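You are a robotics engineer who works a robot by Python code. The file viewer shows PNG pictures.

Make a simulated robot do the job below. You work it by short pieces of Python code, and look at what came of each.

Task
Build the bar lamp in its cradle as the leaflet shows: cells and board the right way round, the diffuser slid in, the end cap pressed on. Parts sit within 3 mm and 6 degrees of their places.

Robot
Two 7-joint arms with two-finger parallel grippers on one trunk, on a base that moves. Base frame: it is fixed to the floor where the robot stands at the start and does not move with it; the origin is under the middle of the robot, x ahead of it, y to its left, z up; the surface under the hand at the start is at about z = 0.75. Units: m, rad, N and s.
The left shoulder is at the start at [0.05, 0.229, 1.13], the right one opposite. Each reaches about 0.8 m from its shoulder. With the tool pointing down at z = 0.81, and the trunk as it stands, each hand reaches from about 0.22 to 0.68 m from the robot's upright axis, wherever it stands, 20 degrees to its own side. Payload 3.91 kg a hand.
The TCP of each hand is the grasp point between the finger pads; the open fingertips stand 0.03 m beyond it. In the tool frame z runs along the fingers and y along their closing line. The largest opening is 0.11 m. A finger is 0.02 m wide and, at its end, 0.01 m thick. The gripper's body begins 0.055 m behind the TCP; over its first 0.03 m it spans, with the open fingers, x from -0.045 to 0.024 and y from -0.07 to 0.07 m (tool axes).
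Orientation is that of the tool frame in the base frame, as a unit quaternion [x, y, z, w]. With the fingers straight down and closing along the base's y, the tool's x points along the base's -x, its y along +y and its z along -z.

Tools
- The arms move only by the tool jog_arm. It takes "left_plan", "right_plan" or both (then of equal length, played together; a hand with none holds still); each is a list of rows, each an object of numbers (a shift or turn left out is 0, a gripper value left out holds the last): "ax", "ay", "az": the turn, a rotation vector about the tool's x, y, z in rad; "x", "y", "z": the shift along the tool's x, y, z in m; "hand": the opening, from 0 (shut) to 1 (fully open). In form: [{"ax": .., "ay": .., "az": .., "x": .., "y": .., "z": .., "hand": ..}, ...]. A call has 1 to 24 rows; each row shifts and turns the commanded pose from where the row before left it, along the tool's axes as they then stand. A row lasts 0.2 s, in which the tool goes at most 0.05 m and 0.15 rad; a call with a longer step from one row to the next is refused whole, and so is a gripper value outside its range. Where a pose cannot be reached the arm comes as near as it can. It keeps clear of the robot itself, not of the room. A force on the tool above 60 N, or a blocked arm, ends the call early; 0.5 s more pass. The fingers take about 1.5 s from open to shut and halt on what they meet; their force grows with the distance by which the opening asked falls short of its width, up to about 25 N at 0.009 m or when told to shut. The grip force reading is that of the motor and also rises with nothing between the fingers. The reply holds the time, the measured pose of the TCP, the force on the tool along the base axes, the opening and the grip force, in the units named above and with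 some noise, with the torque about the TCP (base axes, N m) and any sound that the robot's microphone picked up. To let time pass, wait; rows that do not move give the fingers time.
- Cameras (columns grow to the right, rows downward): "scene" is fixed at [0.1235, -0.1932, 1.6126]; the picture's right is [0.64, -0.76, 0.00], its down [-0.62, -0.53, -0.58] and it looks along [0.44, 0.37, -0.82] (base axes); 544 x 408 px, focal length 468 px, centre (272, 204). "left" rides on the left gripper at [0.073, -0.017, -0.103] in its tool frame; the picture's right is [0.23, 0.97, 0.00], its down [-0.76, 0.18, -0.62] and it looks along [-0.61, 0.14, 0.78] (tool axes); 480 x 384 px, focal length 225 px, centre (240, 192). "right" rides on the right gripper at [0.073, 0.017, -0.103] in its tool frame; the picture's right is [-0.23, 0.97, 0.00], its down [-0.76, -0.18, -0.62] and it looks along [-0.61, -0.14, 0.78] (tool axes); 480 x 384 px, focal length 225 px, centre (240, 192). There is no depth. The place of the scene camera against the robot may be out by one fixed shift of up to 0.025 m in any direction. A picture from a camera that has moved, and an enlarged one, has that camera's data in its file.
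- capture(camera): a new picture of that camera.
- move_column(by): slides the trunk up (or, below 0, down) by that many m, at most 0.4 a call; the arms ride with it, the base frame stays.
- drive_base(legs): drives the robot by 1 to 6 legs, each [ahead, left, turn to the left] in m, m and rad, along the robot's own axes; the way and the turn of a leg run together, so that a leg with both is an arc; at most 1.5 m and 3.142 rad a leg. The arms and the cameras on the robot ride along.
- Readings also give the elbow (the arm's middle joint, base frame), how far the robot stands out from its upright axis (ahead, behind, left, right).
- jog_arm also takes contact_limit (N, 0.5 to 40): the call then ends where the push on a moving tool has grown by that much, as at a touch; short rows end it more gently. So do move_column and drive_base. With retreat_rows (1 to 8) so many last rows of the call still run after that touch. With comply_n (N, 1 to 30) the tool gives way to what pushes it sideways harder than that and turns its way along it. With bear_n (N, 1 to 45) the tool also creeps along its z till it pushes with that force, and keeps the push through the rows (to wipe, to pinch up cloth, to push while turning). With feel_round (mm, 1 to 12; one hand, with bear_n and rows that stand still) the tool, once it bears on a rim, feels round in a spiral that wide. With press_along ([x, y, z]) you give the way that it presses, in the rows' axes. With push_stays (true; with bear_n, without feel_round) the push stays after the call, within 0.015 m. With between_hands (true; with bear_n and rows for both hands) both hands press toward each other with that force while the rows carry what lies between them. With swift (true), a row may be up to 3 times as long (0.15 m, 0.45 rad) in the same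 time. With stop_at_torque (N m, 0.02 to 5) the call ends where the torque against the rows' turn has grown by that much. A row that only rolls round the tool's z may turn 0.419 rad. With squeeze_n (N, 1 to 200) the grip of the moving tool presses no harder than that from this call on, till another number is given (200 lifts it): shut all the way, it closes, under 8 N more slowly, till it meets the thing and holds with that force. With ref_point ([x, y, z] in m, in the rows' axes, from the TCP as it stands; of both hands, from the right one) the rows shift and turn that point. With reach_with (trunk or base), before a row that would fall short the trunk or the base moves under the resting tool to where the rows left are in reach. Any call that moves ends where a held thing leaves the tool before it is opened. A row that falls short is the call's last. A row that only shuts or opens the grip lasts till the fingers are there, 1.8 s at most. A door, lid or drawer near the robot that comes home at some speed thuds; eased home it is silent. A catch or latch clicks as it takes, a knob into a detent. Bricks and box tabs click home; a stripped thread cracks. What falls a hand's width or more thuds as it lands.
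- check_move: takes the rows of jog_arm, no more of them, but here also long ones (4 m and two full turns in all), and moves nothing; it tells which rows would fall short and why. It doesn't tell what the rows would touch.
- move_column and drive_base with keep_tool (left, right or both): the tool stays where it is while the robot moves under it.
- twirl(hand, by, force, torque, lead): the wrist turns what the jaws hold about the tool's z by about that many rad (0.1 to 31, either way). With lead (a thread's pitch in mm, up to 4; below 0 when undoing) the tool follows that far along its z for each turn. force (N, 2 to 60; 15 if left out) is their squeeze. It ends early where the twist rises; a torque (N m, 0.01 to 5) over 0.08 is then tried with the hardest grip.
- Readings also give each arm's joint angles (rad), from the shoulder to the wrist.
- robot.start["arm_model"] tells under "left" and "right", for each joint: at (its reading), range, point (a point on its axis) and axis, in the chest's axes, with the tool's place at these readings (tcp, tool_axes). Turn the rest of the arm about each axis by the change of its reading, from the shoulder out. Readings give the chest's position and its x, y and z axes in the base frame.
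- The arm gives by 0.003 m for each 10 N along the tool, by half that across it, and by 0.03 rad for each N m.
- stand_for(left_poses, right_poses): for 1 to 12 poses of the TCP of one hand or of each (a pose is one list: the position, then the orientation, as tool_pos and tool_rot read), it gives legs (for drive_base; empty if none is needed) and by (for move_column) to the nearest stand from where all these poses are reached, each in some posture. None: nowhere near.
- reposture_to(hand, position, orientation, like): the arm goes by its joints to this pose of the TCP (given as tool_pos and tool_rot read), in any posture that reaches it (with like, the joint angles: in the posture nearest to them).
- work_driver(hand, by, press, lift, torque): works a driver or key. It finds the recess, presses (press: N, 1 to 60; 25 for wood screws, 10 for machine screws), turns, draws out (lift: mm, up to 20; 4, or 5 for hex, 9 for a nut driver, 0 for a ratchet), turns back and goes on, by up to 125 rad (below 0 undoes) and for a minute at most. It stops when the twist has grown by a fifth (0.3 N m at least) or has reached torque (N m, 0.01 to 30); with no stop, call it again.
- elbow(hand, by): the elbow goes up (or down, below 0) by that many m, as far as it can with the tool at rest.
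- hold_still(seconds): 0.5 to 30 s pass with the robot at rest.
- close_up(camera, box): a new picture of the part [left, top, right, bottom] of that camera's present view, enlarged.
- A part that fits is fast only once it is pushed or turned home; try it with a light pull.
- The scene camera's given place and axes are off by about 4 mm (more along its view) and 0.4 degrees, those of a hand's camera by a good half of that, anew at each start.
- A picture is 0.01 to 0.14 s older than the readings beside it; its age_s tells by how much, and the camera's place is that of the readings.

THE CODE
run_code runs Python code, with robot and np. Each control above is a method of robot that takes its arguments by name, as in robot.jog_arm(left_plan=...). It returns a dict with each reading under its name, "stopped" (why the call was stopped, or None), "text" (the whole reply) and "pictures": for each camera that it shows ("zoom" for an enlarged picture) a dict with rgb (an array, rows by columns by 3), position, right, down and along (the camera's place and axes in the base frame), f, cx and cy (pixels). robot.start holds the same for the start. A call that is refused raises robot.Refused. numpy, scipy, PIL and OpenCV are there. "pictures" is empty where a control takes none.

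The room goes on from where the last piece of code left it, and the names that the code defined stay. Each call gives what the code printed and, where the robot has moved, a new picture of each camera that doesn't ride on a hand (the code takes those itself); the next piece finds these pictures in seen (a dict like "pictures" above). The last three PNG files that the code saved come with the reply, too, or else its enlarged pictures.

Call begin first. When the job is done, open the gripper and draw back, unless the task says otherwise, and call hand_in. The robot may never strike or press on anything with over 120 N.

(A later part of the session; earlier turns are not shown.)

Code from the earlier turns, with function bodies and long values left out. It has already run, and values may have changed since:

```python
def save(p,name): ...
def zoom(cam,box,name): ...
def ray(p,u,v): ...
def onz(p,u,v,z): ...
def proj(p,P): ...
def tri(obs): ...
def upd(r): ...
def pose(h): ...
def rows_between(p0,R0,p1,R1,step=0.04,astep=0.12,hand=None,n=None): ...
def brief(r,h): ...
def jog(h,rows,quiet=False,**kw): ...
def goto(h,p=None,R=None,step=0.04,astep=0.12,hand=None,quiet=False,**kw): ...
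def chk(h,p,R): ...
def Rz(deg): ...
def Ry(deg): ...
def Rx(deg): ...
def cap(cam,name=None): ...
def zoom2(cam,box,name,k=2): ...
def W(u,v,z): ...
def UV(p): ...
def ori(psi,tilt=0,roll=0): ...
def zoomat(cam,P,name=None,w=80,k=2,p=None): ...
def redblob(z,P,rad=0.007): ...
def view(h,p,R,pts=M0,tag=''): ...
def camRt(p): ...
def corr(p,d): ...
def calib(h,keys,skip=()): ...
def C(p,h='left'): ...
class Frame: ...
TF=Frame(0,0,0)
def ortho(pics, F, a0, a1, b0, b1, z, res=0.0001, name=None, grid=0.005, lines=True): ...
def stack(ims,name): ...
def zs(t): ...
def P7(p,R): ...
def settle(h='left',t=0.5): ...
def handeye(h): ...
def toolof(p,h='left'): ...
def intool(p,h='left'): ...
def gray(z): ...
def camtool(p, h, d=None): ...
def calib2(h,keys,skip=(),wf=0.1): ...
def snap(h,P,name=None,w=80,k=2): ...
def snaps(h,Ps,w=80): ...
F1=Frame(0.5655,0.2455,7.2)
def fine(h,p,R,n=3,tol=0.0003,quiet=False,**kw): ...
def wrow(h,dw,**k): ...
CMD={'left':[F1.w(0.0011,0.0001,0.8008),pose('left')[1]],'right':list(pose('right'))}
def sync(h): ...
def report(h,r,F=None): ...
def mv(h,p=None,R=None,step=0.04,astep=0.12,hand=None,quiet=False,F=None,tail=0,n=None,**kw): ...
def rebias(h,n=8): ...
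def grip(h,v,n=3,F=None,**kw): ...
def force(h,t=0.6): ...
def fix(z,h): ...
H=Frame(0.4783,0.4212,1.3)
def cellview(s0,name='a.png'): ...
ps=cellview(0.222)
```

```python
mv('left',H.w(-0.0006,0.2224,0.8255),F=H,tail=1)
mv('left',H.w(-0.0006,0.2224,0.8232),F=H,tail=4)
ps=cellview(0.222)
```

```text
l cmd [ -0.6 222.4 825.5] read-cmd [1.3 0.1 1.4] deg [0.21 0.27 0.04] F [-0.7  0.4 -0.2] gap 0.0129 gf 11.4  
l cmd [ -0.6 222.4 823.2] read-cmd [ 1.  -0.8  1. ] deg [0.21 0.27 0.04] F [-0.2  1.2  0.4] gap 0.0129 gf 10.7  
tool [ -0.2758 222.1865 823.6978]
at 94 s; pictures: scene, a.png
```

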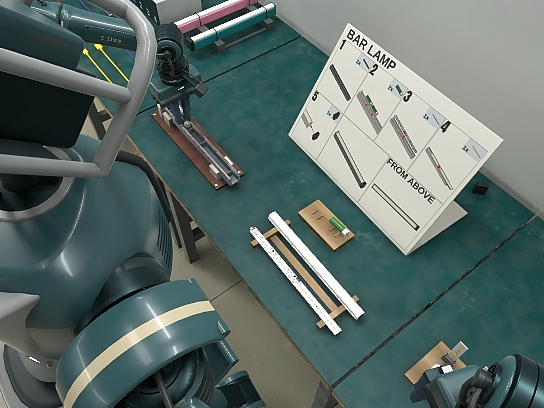

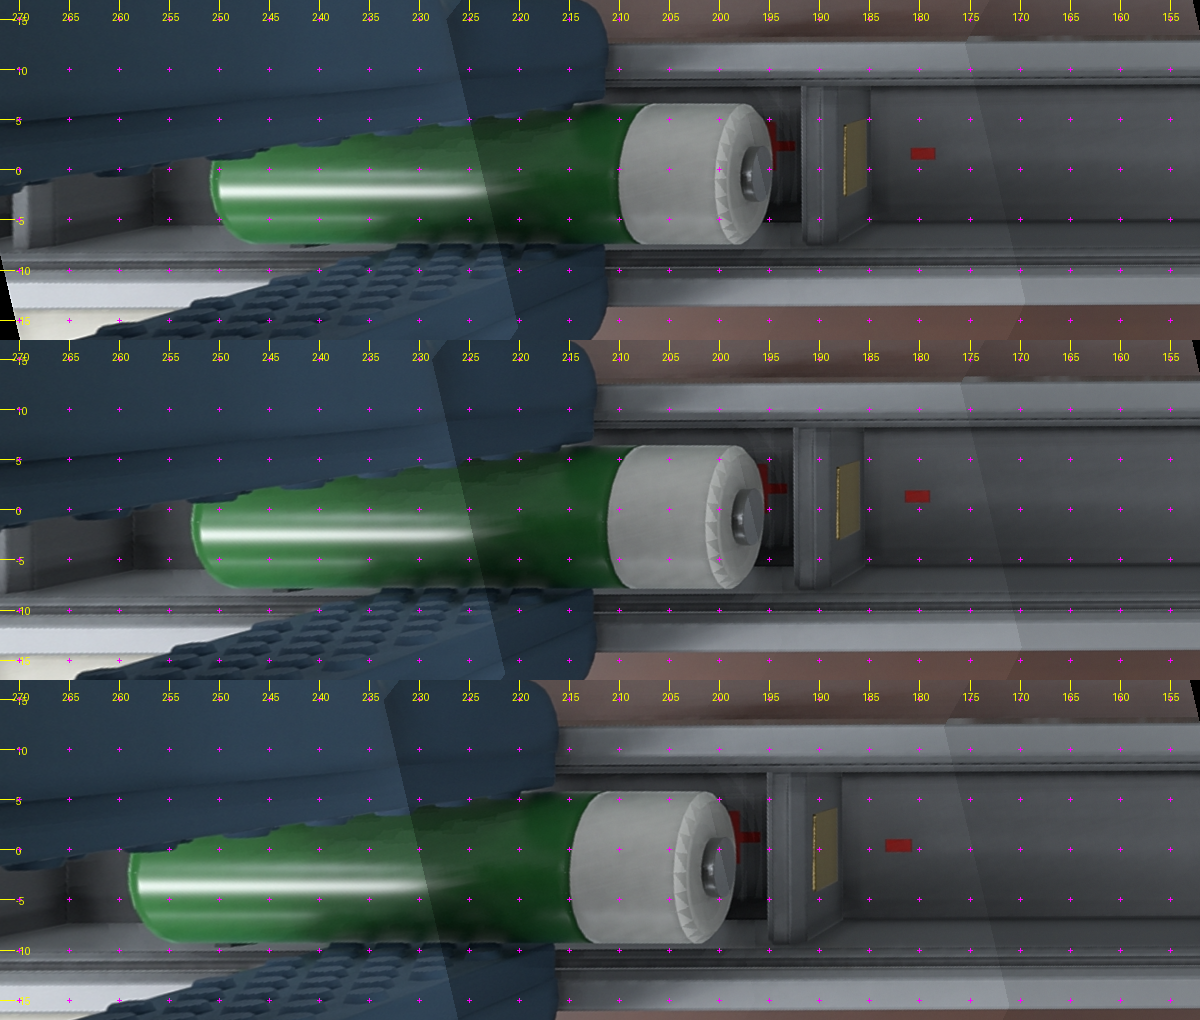

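```python
grip('left',0.17,n=4,F=H)
mv('left',H.w(-0.0006,0.2224,0.84),F=H,step=0.008)
mv('left',H.w(-0.0006,0.27,0.85),F=H,hand=0.3,tail=3)
ps=snaps('left',[H.w(0,s,0.78) for s in (0.18,0.21,0.24)])
ortho(ps,H,-0.017,0.017,0.16,0.27,0.778,name='a.png')
zs_=zoom2('scene',[140,85,230,153],'b.png')
```

```text
l cmd [ -0.6 222.4 823.2] read-cmd [ 1.  -0.9  1. ] deg [0.21 0.27 0.04] F [-0.4 -0.9  0.3] gap 0.0191 gf 0.0  
l cmd [ -0.6 222.4 840. ] read-cmd [ 1.7 -0.8  1.2] deg [0.21 0.27 0.04] F [ 0.3 -0.7 -0.4] gap 0.0191 gf 0.1  
l cmd [ -0.6 270.  850. ] read-cmd [ 1.2 -1.   2.3] deg [0.21 0.27 0.04] F [ 0.4 -0.4 -0.9] gap 0.0331 gf 0.1
at 97 s; pictures: scene, a.png, b.png
```

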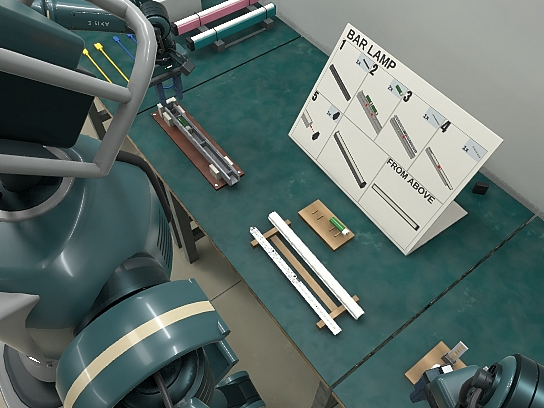

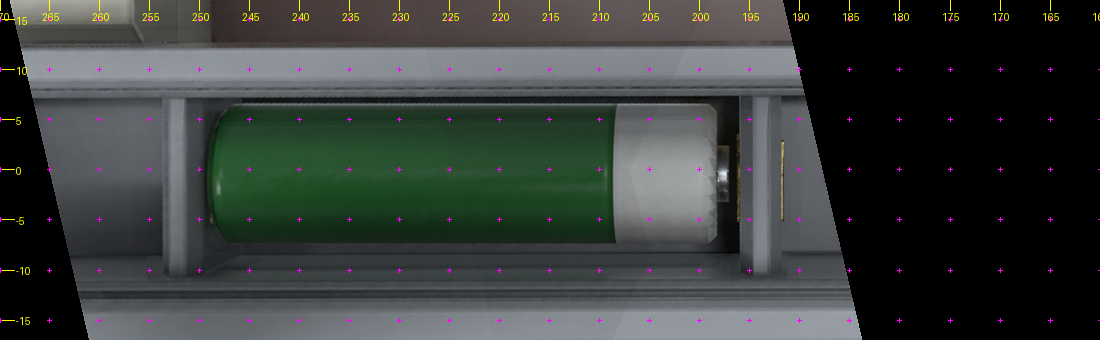

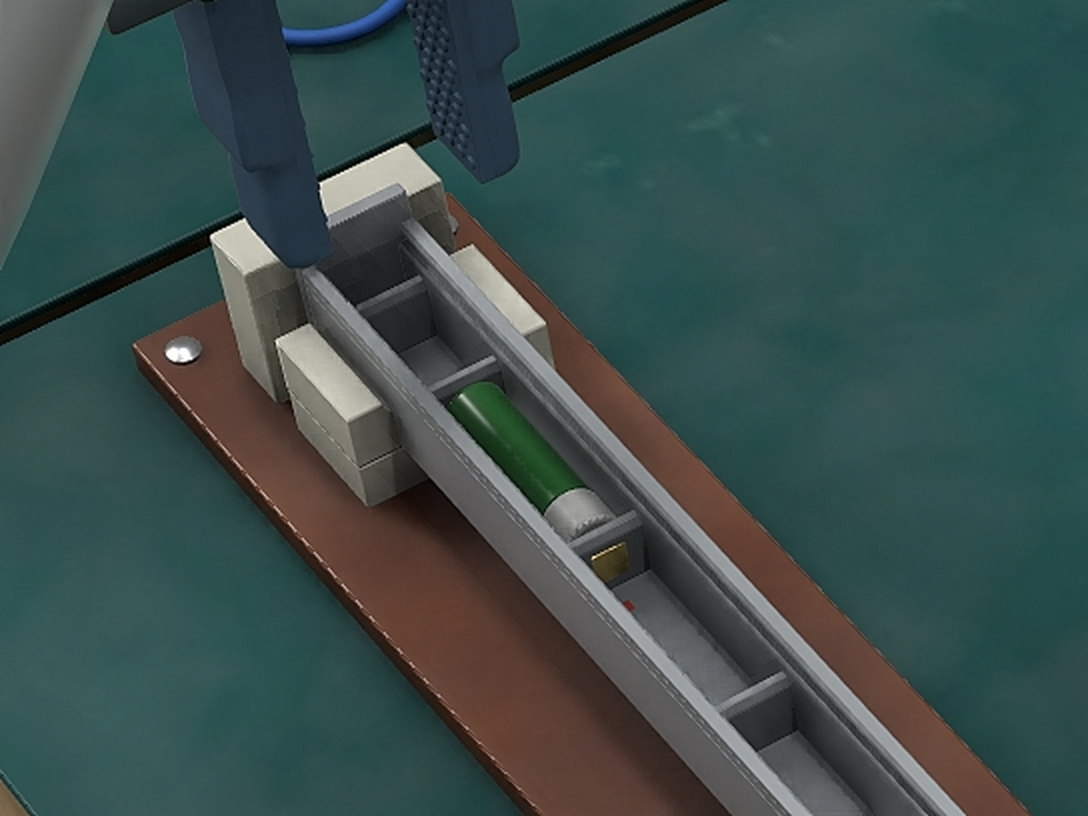

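```python
rebias('left',10)
mv('left',H.w(0,0.22,0.87),F=H)
F2=Frame(0.5975,0.1935,2.5)
mv('left',F2.w(0,0,0.87),ori(92.5),step=0.03,F=F2,hand=0.24)
mv('left',F2.w(0,0,0.815),step=0.02,F=F2,tail=3)
ps=snaps('left',[F2.w(0,-0.015,0.767),F2.w(0,0.015,0.767)],w=100)
ortho(ps,F2,-0.025,0.025,-0.04,0.04,0.767,name='a.png')
```

```text
bias [ 0.999  -0.1219  1.23  ] [0.1925 0.2711 0.0196] n 10
l cmd [ -0. 220. 870.] read-cmd [ 0.1 -1.3  1.1] deg [-0.06 -0.09 -0.14] F [-0.1  0.3 -0.4] gap 0.0331 gf 0.0  
l cmd [  0.   0. 870.] read-cmd [-2.6 -0.3  0.2] deg [ 0.09 -0.07  0.05] F [0.4 0.9 0.4] gap 0.0268 gf 0.1  
l cmd [  0.   0. 815.] read-cmd [-0.7 -1.2  0.4] deg [ 0.02 -0.16  0.05] F [-0.8  0.4  0.6] gap 0.0268 gf 0.1
at 103 s; pictures: scene, a.png
```

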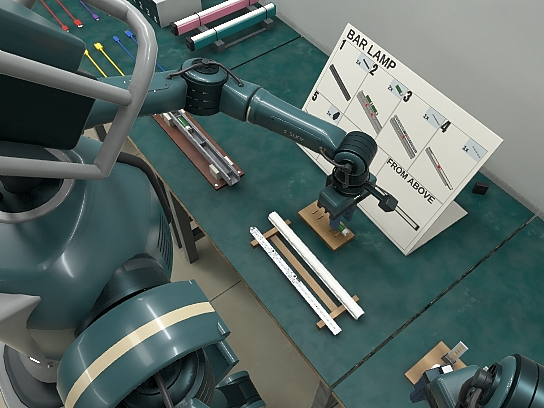

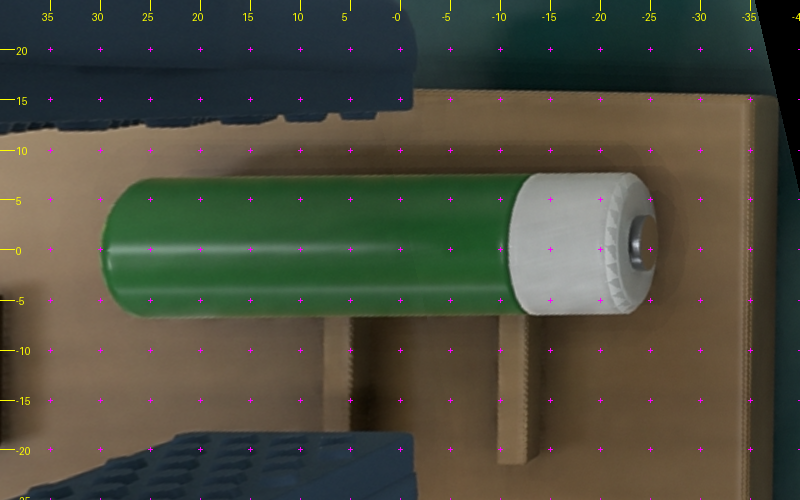

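```python
mv('left',F2.w(0.0004,0.0013,0.800),ori(93.0),step=0.008,F=F2,tail=3)
for zt in (0.7975,0.7960,0.7948,0.7936,0.7924):
    r=mv('left',F2.w(0.0004,0.0013,zt),F=F2,tail=6)
    if r['left_wrist_force'][2]>1.5: break
zc=zt+r['left_wrist_force'][2]*0.0003; print(zc)
```

```text
l cmd [  0.4   1.3 800. ] read-cmd [-0.6 -0.7  0. ] deg [-0.07 -0.09 -0.12] F [-0.2 -0.5  0.3] gap 0.0268 gf 0.1  
l cmd [  0.4   1.3 797.5] read-cmd [-1.8 -0.4  1.8] deg [-0.07 -0.09 -0.12] F [ 0.6 -0.2  0.4] gap 0.0268 gf 0.0  
l cmd [  0.4   1.3 796. ] read-cmd [-0.4 -1.2  0.3] deg [-0.07 -0.09 -0.12] F [ 0.2 -0.2  0.4] gap 0.0268 gf 0.0  
l cmd [  0.4   1.3 794.8] read-cmd [-0.3 -1.2  1.3] deg [-0.07 -0.09 -0.12] F [0.8 0.7 1.7] gap 0.0267 gf 0.1  
0.79531
at 108 s; pictures: scene
```

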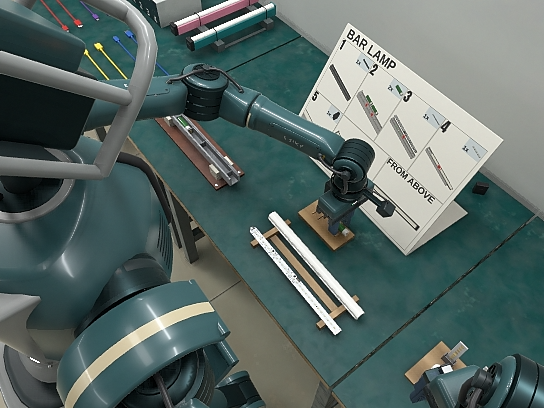

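```python
mv('left',F2.w(0.0004,0.0013,0.7963),F=F2,tail=3)
grip('left',0.16,n=2,F=F2)
r=grip('left',0.0,n=3,squeeze_n=12,F=F2)
mv('left',F2.w(0.0004,0.0013,0.81),step=0.007,F=F2)
r=mv('left',F2.w(0.0004,0.0013,0.87),F=F2)
zg=snap('left',CMD['left'][0]+[0,0,-0.028],'b.png',w=120)
if r['left_finger_gap']>0.01:
    mv('left',H.w(0,0.166,0.87),ori(91.3),F=H,step=0.03)
    mv('left',H.w(0,0.166,0.84),F=H,step=0.015)
    mv('left',H.w(0,0.166,0.829),F=H,step=0.006,tail=3)
    ps=cellview(0.166)
```

```text
l cmd [  0.4   1.3 796.3] read-cmd [-2.7 -2.4  1.1] deg [-0.07 -0.09 -0.12] F [ 1.3  0.1 -0.4] gap 0.0268 gf 0.2  
l cmd [  0.4   1.3 796.3] read-cmd [-2.5 -2.3  1.2] deg [-0.06 -0.25 -0.12] F [ 0.1  0.4 -0.3] gap 0.0178 gf 0.0  
l cmd [  0.4   1.3 796.3] read-cmd [-2.5 -2.3  1.3] deg [-0.06 -0.25 -0.12] F [0.1 0.4 0.3] gap 0.0133 gf 11.3  
l cmd [  0.4   1.3 810. ] read-cmd [-2.5 -1.9  1.1] deg [-0.14 -0.18 -0.12] F [-0.6  0.6 -0.4] gap 0.0133 gf 11.2  
l cmd [  0.4   1.3 870. ] read-cmd [0.1 0.6 0.8] deg [-0.14 -0.18 -0.12] F [-0.3 -0.1 -0.6] gap 0.0133 gf 10.7  
l cmd [ -0. 166. 870.] read-cmd [-0.1  0.4 -0.5] deg [ 0.    0.   -0.05] F [ 0.2  1.2 -1.2] gap 0.0133 gf 11.1  
l cmd [ -0. 166. 840.] read-cmd [-1.6  0.4 -0.8] deg [ 0.07  0.09 -0.05] F [-0.4  0.3  0.1] gap 0.0133 gf 10.9  
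l cmd [ -0. 166. 829.] read-cmd [ 0.2 -0.4 -0.4] deg [ 0.07  0.09 -0.05] F [-0.4 -0.1 -0.3] gap 0.0133 gf 10.6  
tool [ -0.1446 165.6839 828.9891]
at 118 s; pictures: scene, b.png, a.png
```

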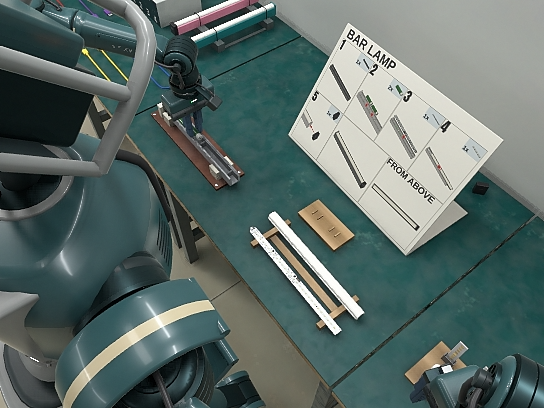

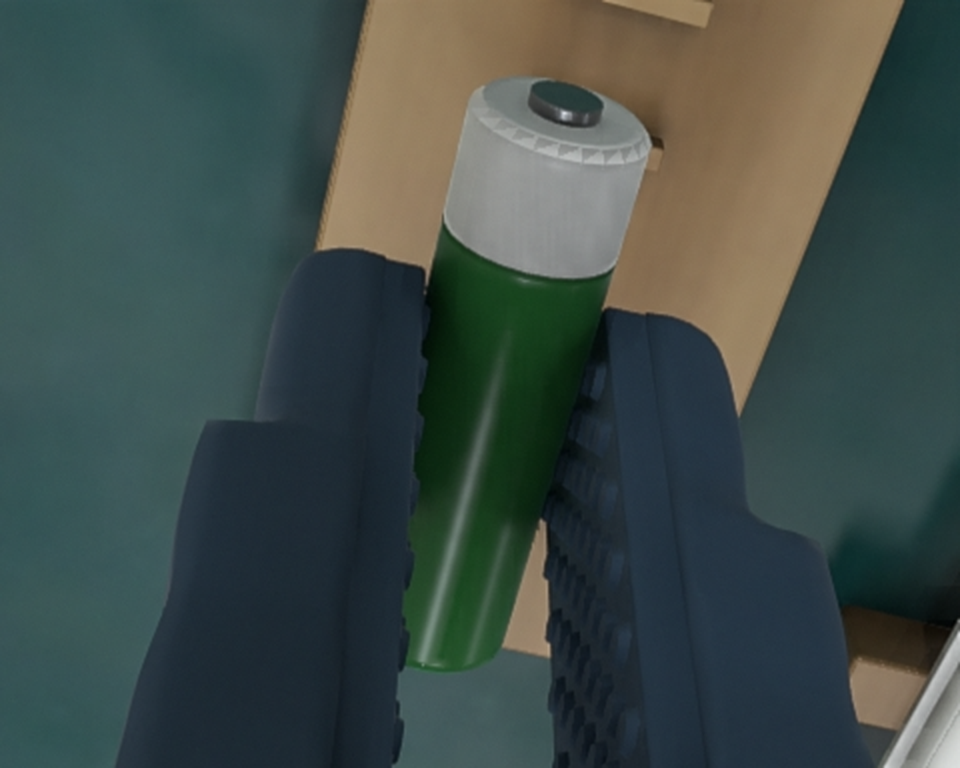

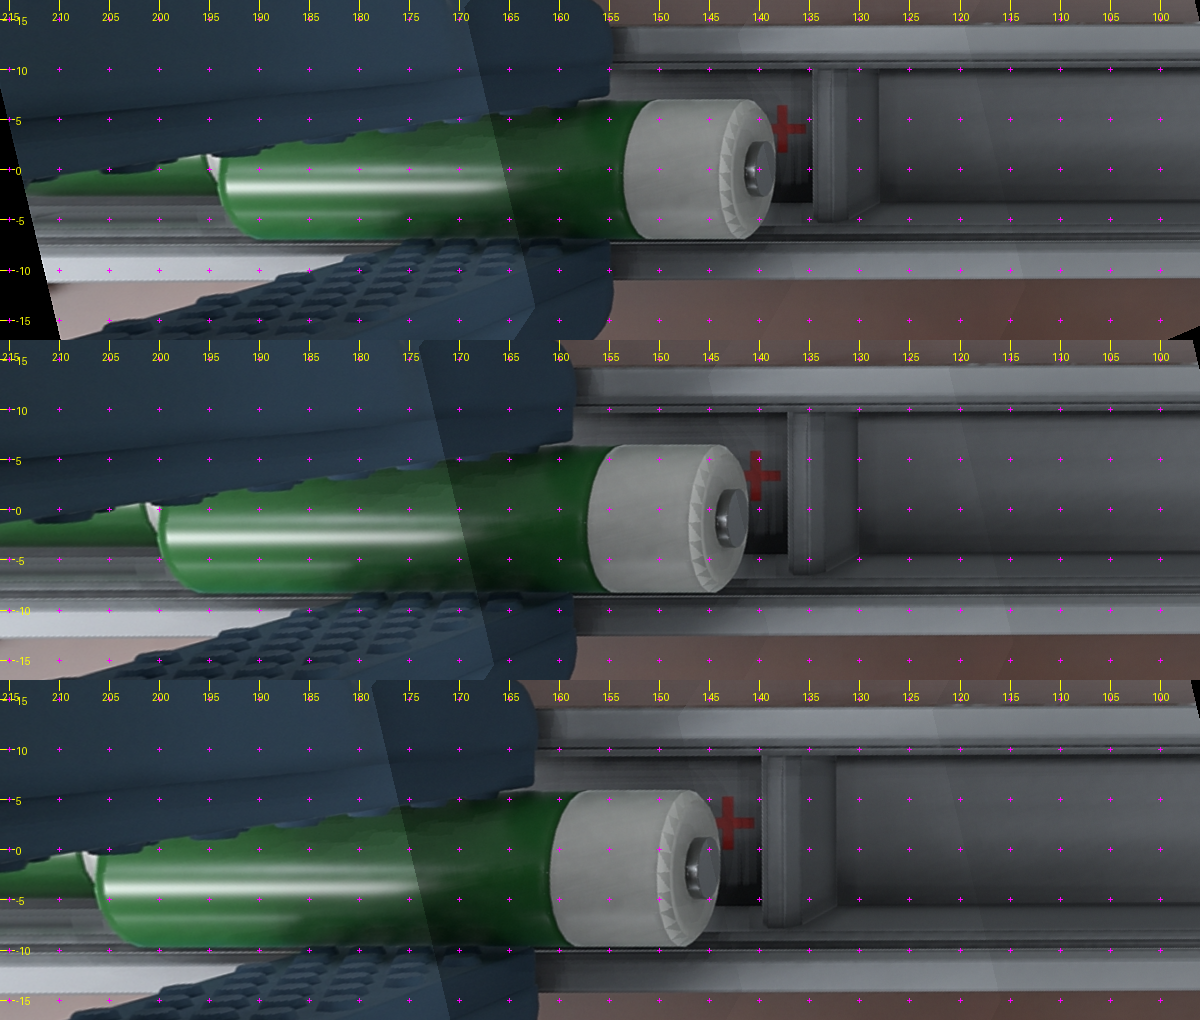

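```python
mv('left',H.w(0.001,0.167,0.8247),F=H,step=0.003,tail=5)
ps=cellview(0.166)
```

```text
l cmd [  1.  167.  824.7] read-cmd [ 0.1 -0.4 -0.7] deg [ 0.07  0.09 -0.05] F [-0.2  0.3  0.7] gap 0.0133 gf 10.6  
tool [  0.779  167.0292 824.6661]
at 120 s; pictures: scene, a.png
```

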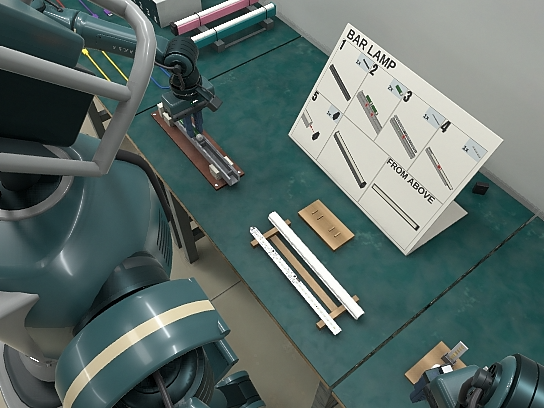

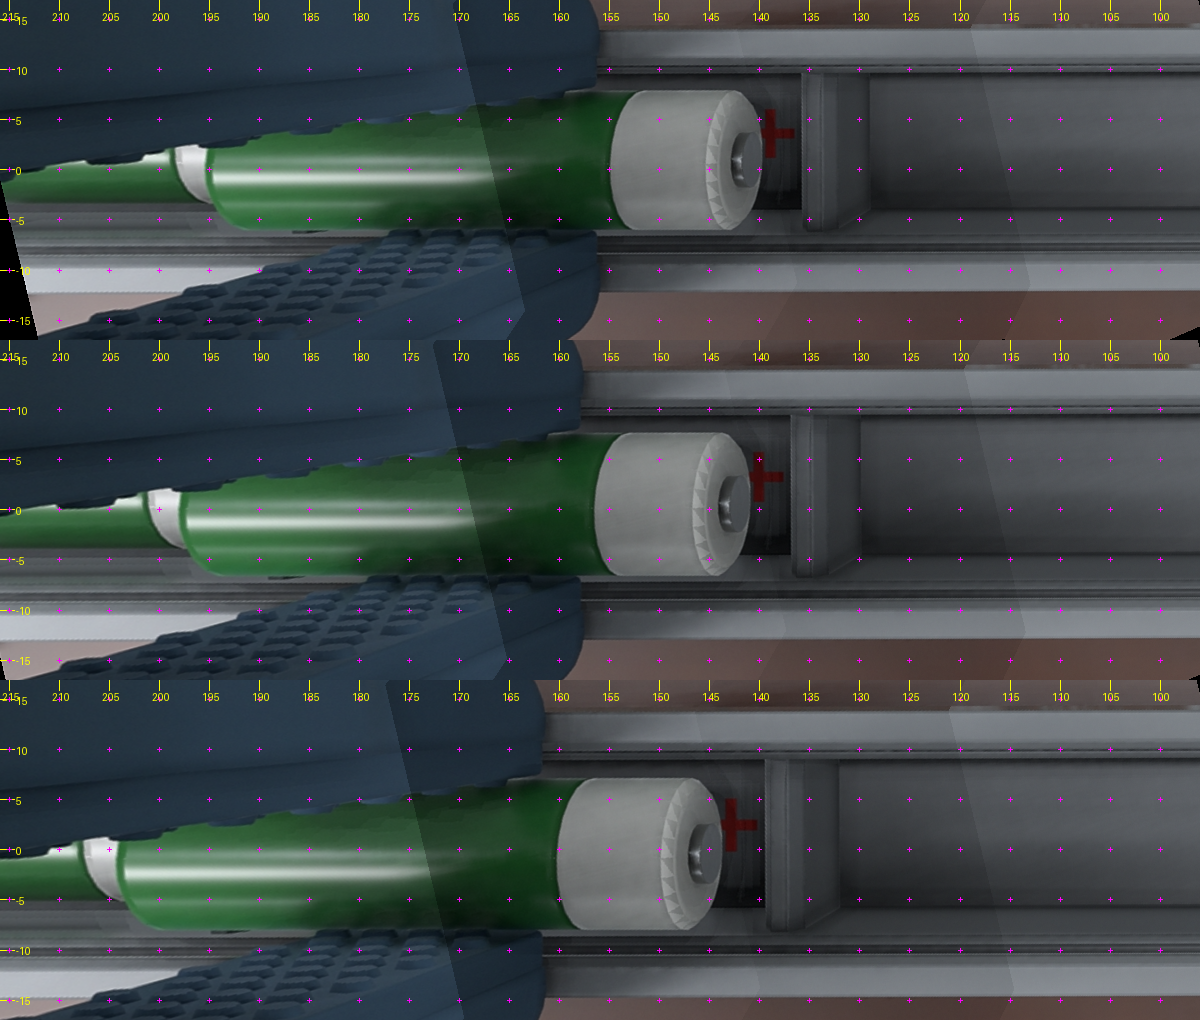

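```python
grip('left',0.17,n=4,F=H)
mv('left',H.w(0.001,0.167,0.845),F=H,step=0.008)
mv('left',H.w(0.0,0.225,0.86),F=H,hand=0.5,tail=4)
ps=snaps('left',[H.w(0,s,0.78) for s in (0.15,0.18,0.21,0.24,0.27)])
A=ortho(ps,H,-0.017,0.017,0.13,0.29,0.778)
mv('left',H.w(0.0,0.30,0.86),F=H,tail=3)
pe=snaps('left',[H.w(0,s,0.78) for s in (0.23,0.26,0.29,0.31)])
stack([A,ortho(pe,H,-0.02,0.02,0.2,0.32,0.7855),ortho(pe,H,-0.02,0.02,0.2,0.32,0.7935)],'a.png')
zs_=zoom2('scene',[140,85,230,153],'b.png')
```

```text
l cmd [  1.  167.  824.7] read-cmd [ 0.1 -0.4 -0.7] deg [ 0.07  0.09 -0.05] F [ 0.8 -0.4 -1.4] gap 0.0191 gf 0.1  
l cmd [  1. 167. 845.] read-cmd [0.3 0.1 2. ] deg [ 0.07  0.09 -0.05] F [-0.2 -1.2 -0.5] gap 0.0191 gf 0.0  
l cmd [  0. 225. 860.] read-cmd [ 0.1 -0.9  1.3] deg [ 0.07  0.09 -0.05] F [-0.6 -0.1  0.4] gap 0.055 gf 0.1  
l cmd [  0. 300. 860.] read-cmd [0.1 0.5 0.6] deg [ 0.07  0.09 -0.05] F [0.2 0.6 1.2] gap 0.055 gf 0.1
at 124 s; pictures: scene, a.png, b.png
```

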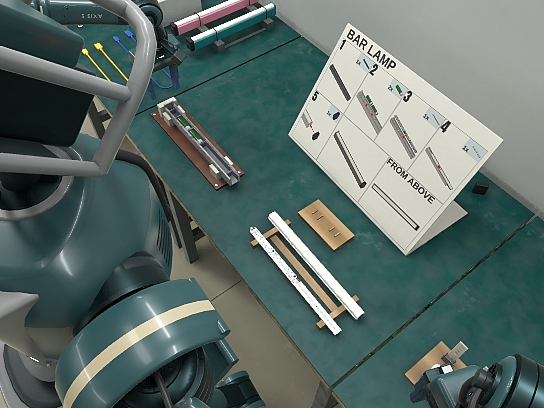

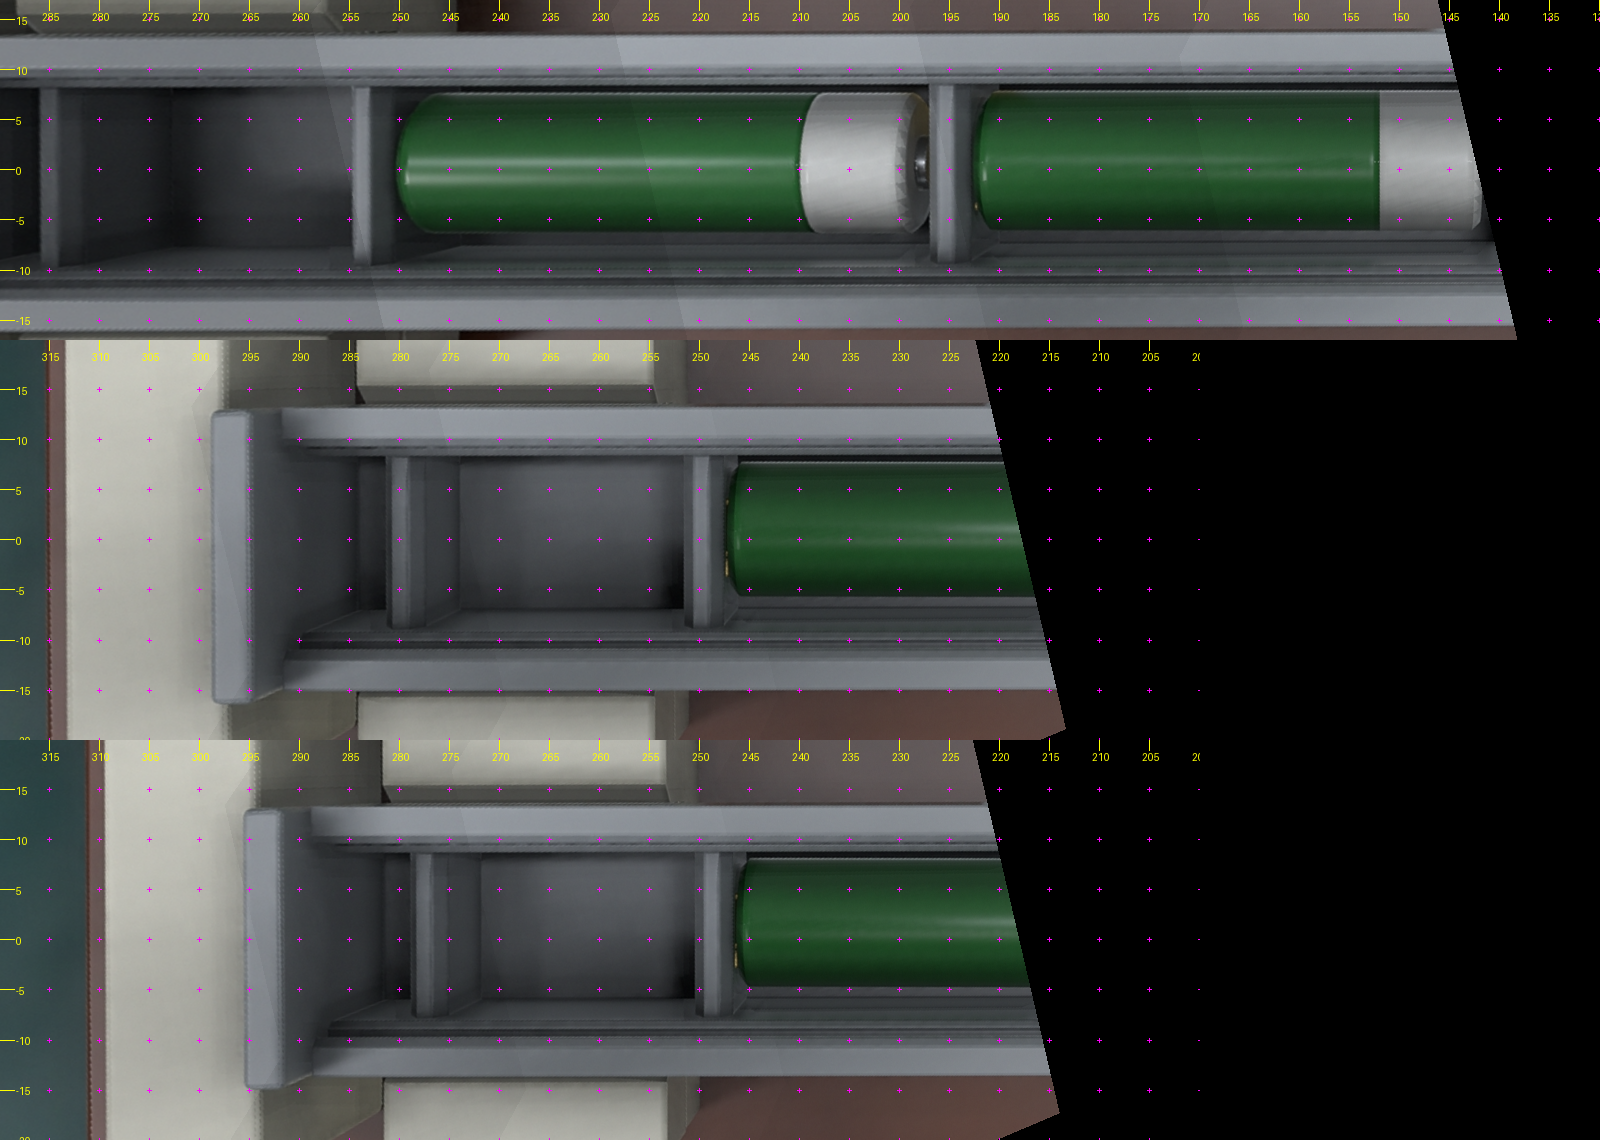

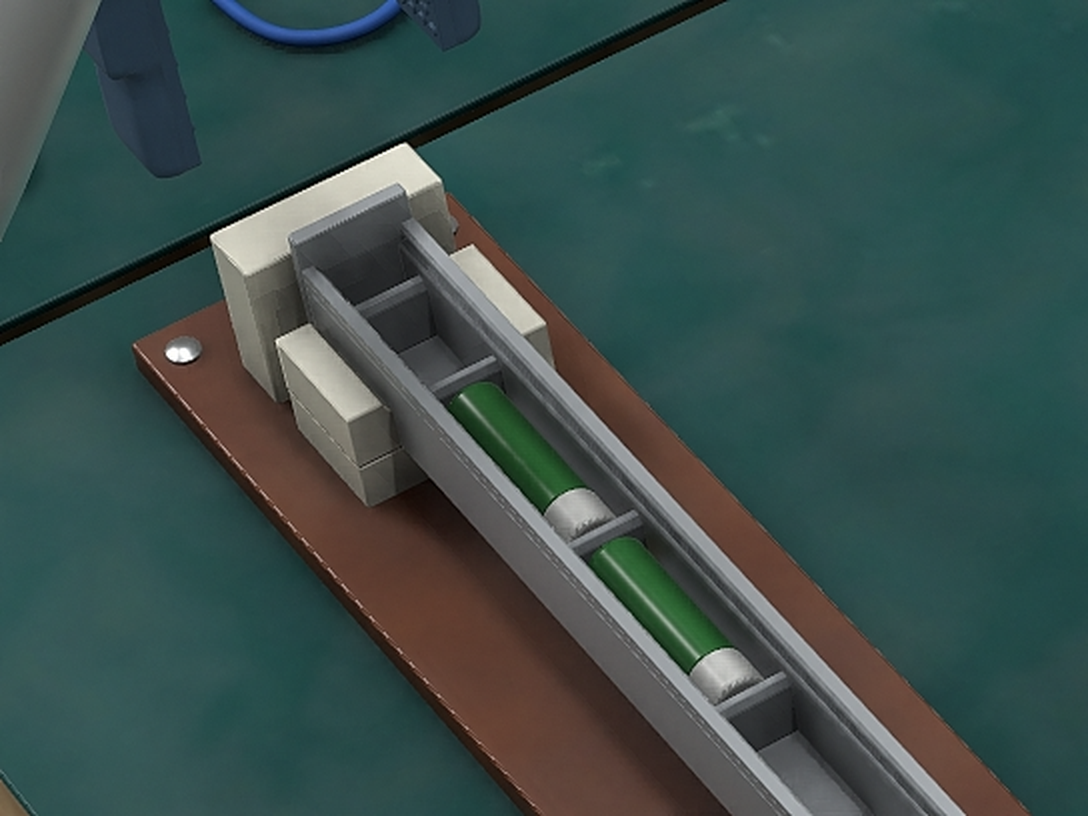

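```python
mv('left',W(0.46,0.33,0.86),ori(90),hand=1.0,tail=2)
pA=snaps('left',[W(u,v,0.775) for u in (0.442,0.499) for v in (0.27,0.30)])
mv('left',W(0.46,0.25,0.86),tail=2)
pB=snaps('left',[W(u,v,0.775) for u in (0.442,0.499) for v in (0.19,0.22,0.25,0.28,0.30)])
mv('left',W(0.46,0.15,0.86),tail=2)
pC=snaps('left',[W(u,v,0.775) for u in (0.442,0.499) for v in (0.09,0.12,0.15,0.18)])
mv('left',W(0.46,0.06,0.86),tail=2)
pD=snaps('left',[W(u,v,0.775) for u in (0.442,0.499) for v in (0.02,0.05,0.08)])
stack([ortho(pA,TF,0.425,0.52,0.22,0.32,0.775),ortho(pB,TF,0.425,0.52,0.17,0.32,0.775)],'a.png')
stack([ortho(pC,TF,0.425,0.52,0.07,0.20,0.775,res=0.00012),ortho(pD,TF,0.425,0.52,0.0,0.11,0.775,res=0.00012)],'b.png')
```

```text
l cmd [460. 330. 860.] read-cmd [-1.6  0.8  1.2] deg [ 0.22 -0.46  0.03] F [-0.1 -0.   0.6] gap 0.1101 gf 0.1  
l cmd [460. 250. 860.] read-cmd [-2.1 -0.5  0.8] deg [ 0.22 -0.46 -0.13] F [-0.9 -0.5 -0.1] gap 0.1101 gf 0.1  
l cmd [460. 150. 860.] read-cmd [-1.7 -1.4  0. ] deg [ 0.29 -0.37  0.03] F [ 0.1 -0.6  0.6] gap 0.1101 gf 0.0  
l cmd [460.  60. 860.] read-cmd [-2.3 -1.  -0.6] deg [ 0.29 -0.37 -0.13] F [-0.6 -0.1  0.3] gap 0.1101 gf 0.1
at 130 s; pictures: scene, a.png, b.png
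```

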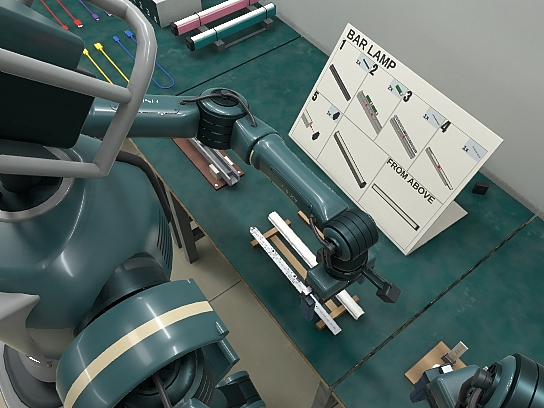

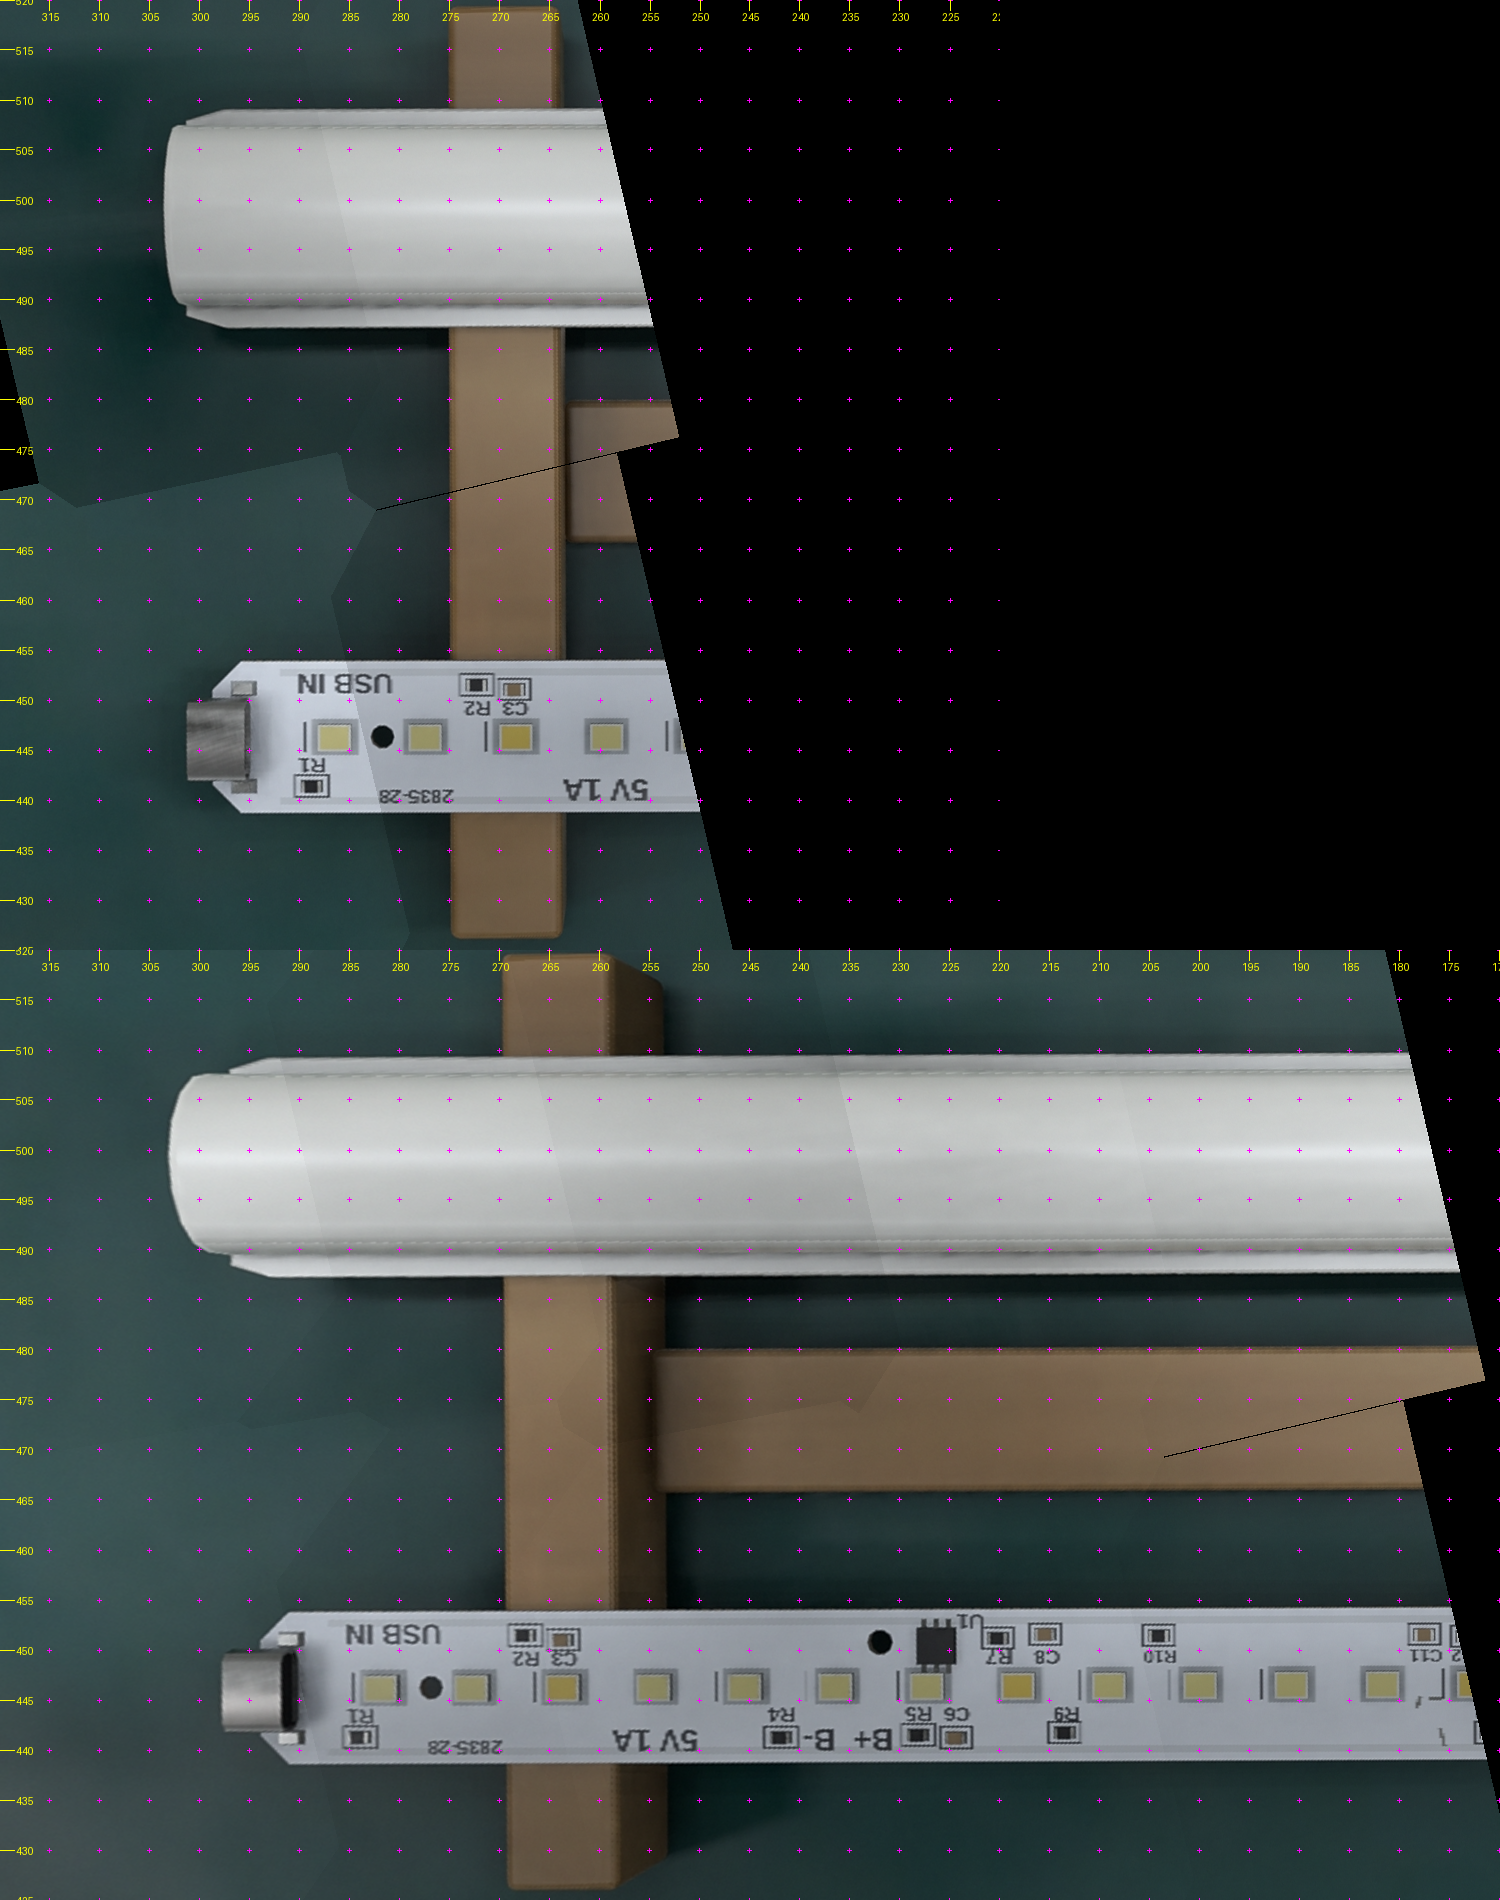

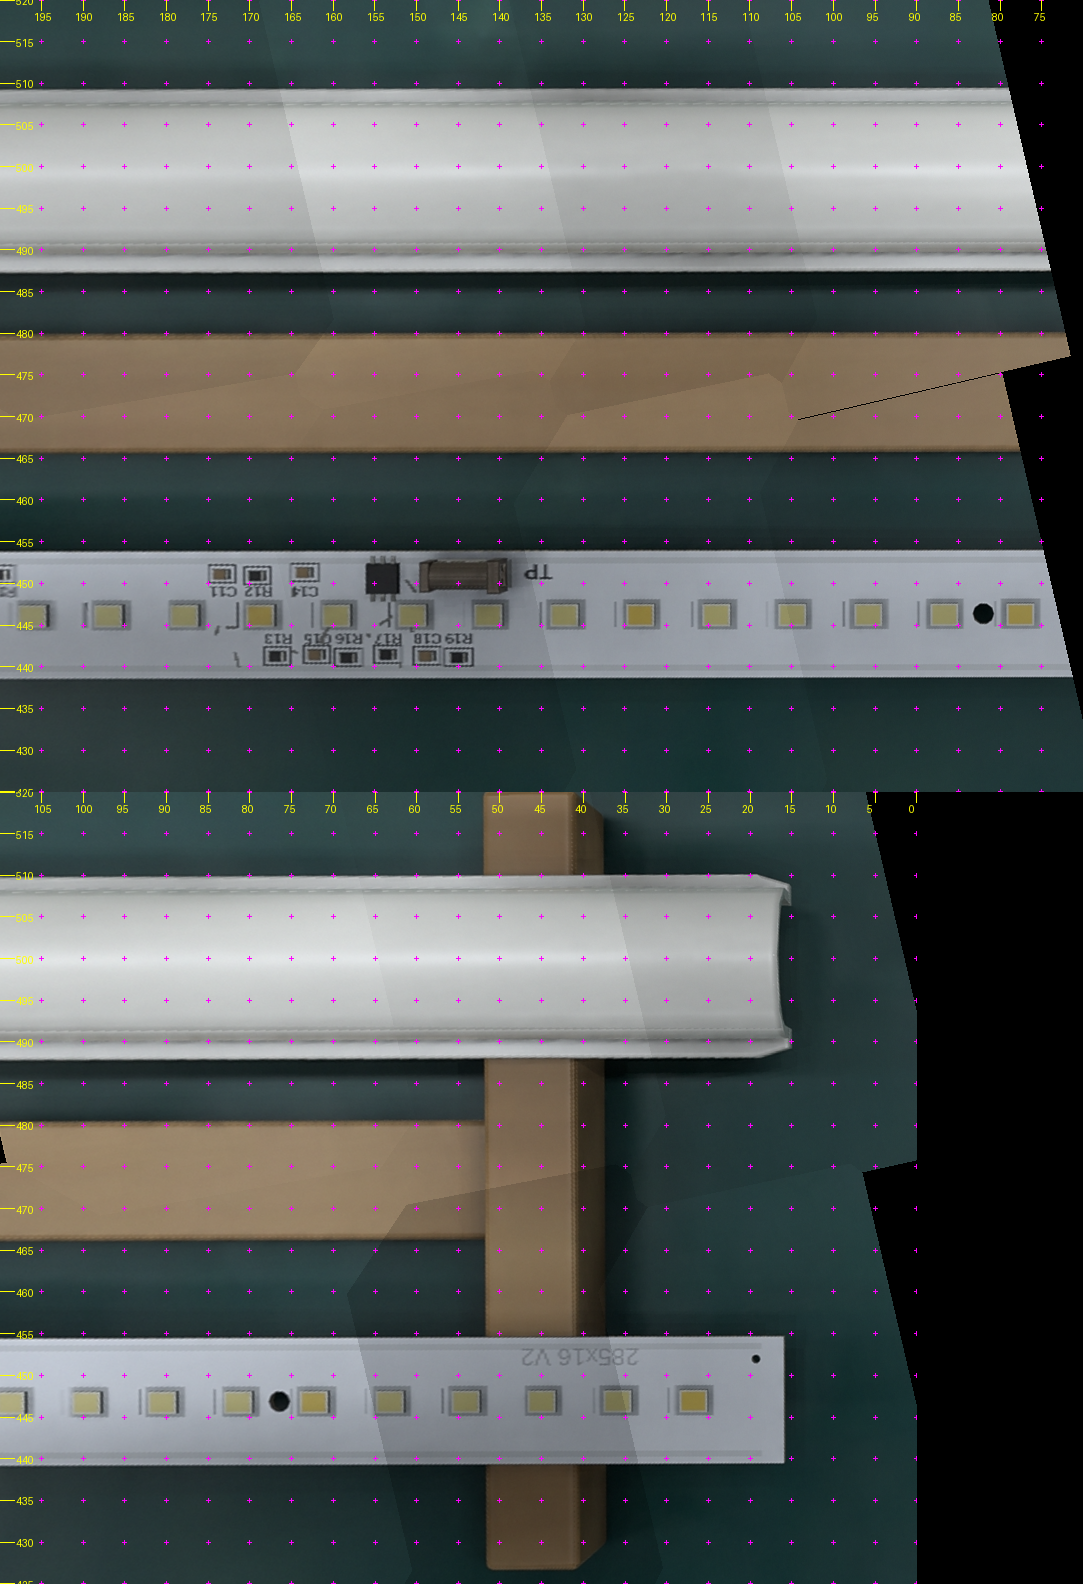

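```python
rebias('left',4)
mv('left',W(0.471,0.27,0.84),ori(90),hand=0.0,tail=3,squeeze_n=8)
mv('left',W(0.471,0.27,0.800),step=0.01,tail=3)
for zt in (0.7975,0.796,0.7948,0.7936,0.7924,0.7912,0.790):
    r=mv('left',W(0.471,0.27,zt),tail=6)
    if r['left_wrist_force'][2]>1.5: break
zrack=zt+r['left_wrist_force'][2]*0.0003-0.03; print(zrack)
zz=snap('left',W(0.471,0.27,0.765),'a.png',w=160)
mv('left',W(0.471,0.27,0.83),step=0.015)
```

```text
bias [-1.9195 -0.5294  0.35  ] [ 0.2553 -0.4175 -0.0491] n 4
l cmd [471. 270. 840.] read-cmd [-1.5  0.  -0.7] deg [-0.57  0.01 -0.06] F [-0.1  0.5  0.2] gap 0.0787 gf 0.0  
l cmd [471. 270. 800.] read-cmd [ 1.8 -0.1  2.1] deg [-0.24 -0.68  0.19] F [ 3.6 -0.3 10.2] gap 0.0495 gf 1.5  
l cmd [471.  270.  797.5] read-cmd [ 3.1 -0.9  5.5] deg [-0.49 -0.63 -0.22] F [ 4.7  1.3 15.1] gap 0.0237 gf 2.8  
0.77203
l cmd [471. 270. 830.] read-cmd [0.9 0.7 0.1] deg [-0.25  0.05 -0.06] F [0.2 1.  0.7] gap 0.0 gf 19.4
at 139 s; pictures: scene, a.png
```

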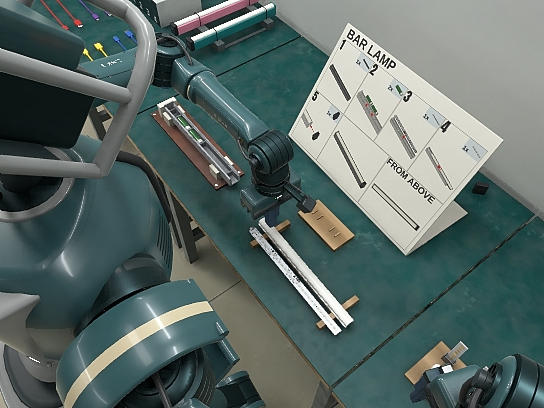

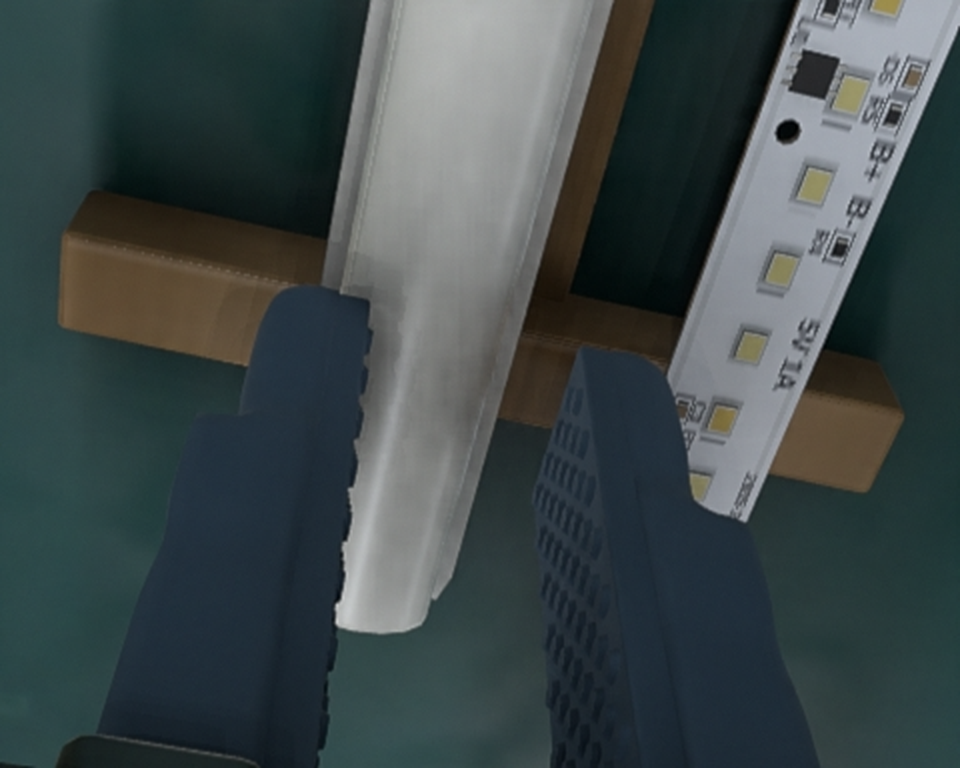

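```python
grip('left',1.0,n=2,squeeze_n=200)
def survey(vs_=(0.33,0.25,0.15,0.06),u0=0.46,us=(0.445,0.48),z=0.86):
    out=[]
    for v in vs_:
        mv('left',W(u0,v,z),ori(90),tail=2,quiet=True)
        out.append(snaps('left',[W(u,v+dv,0.765) for u in us for dv in (-0.055,-0.025,0.005,0.035)]))
    return out
sv=survey()
allp=[p for s_ in sv for p in s_]
stack([ortho(sv[0]+sv[1],TF,0.425,0.52,0.16,0.32,0.7645,res=0.00012),ortho(sv[2]+sv[3],TF,0.425,0.52,0.0,0.16,0.7645,res=0.00012)],'a.png')
mv('left',W(0.46,0.36,0.88))
zoom2('scene',[235,200,385,340],'b.png')
```

```text
l cmd [471. 270. 830.] read-cmd [1.1 0.5 0. ] deg [-0.25  0.05 -0.06] F [-0.9 -0.3 -0.4] gap 0.1099 gf 0.0  
l cmd [460. 360. 880.] read-cmd [-0.2  0.1 -1. ] deg [-0.43  0.19 -0.06] F [ 0.1 -0.2  0.2] gap 0.1099 gf 0.0
at 147 s; pictures: scene, a.png, b.png
```

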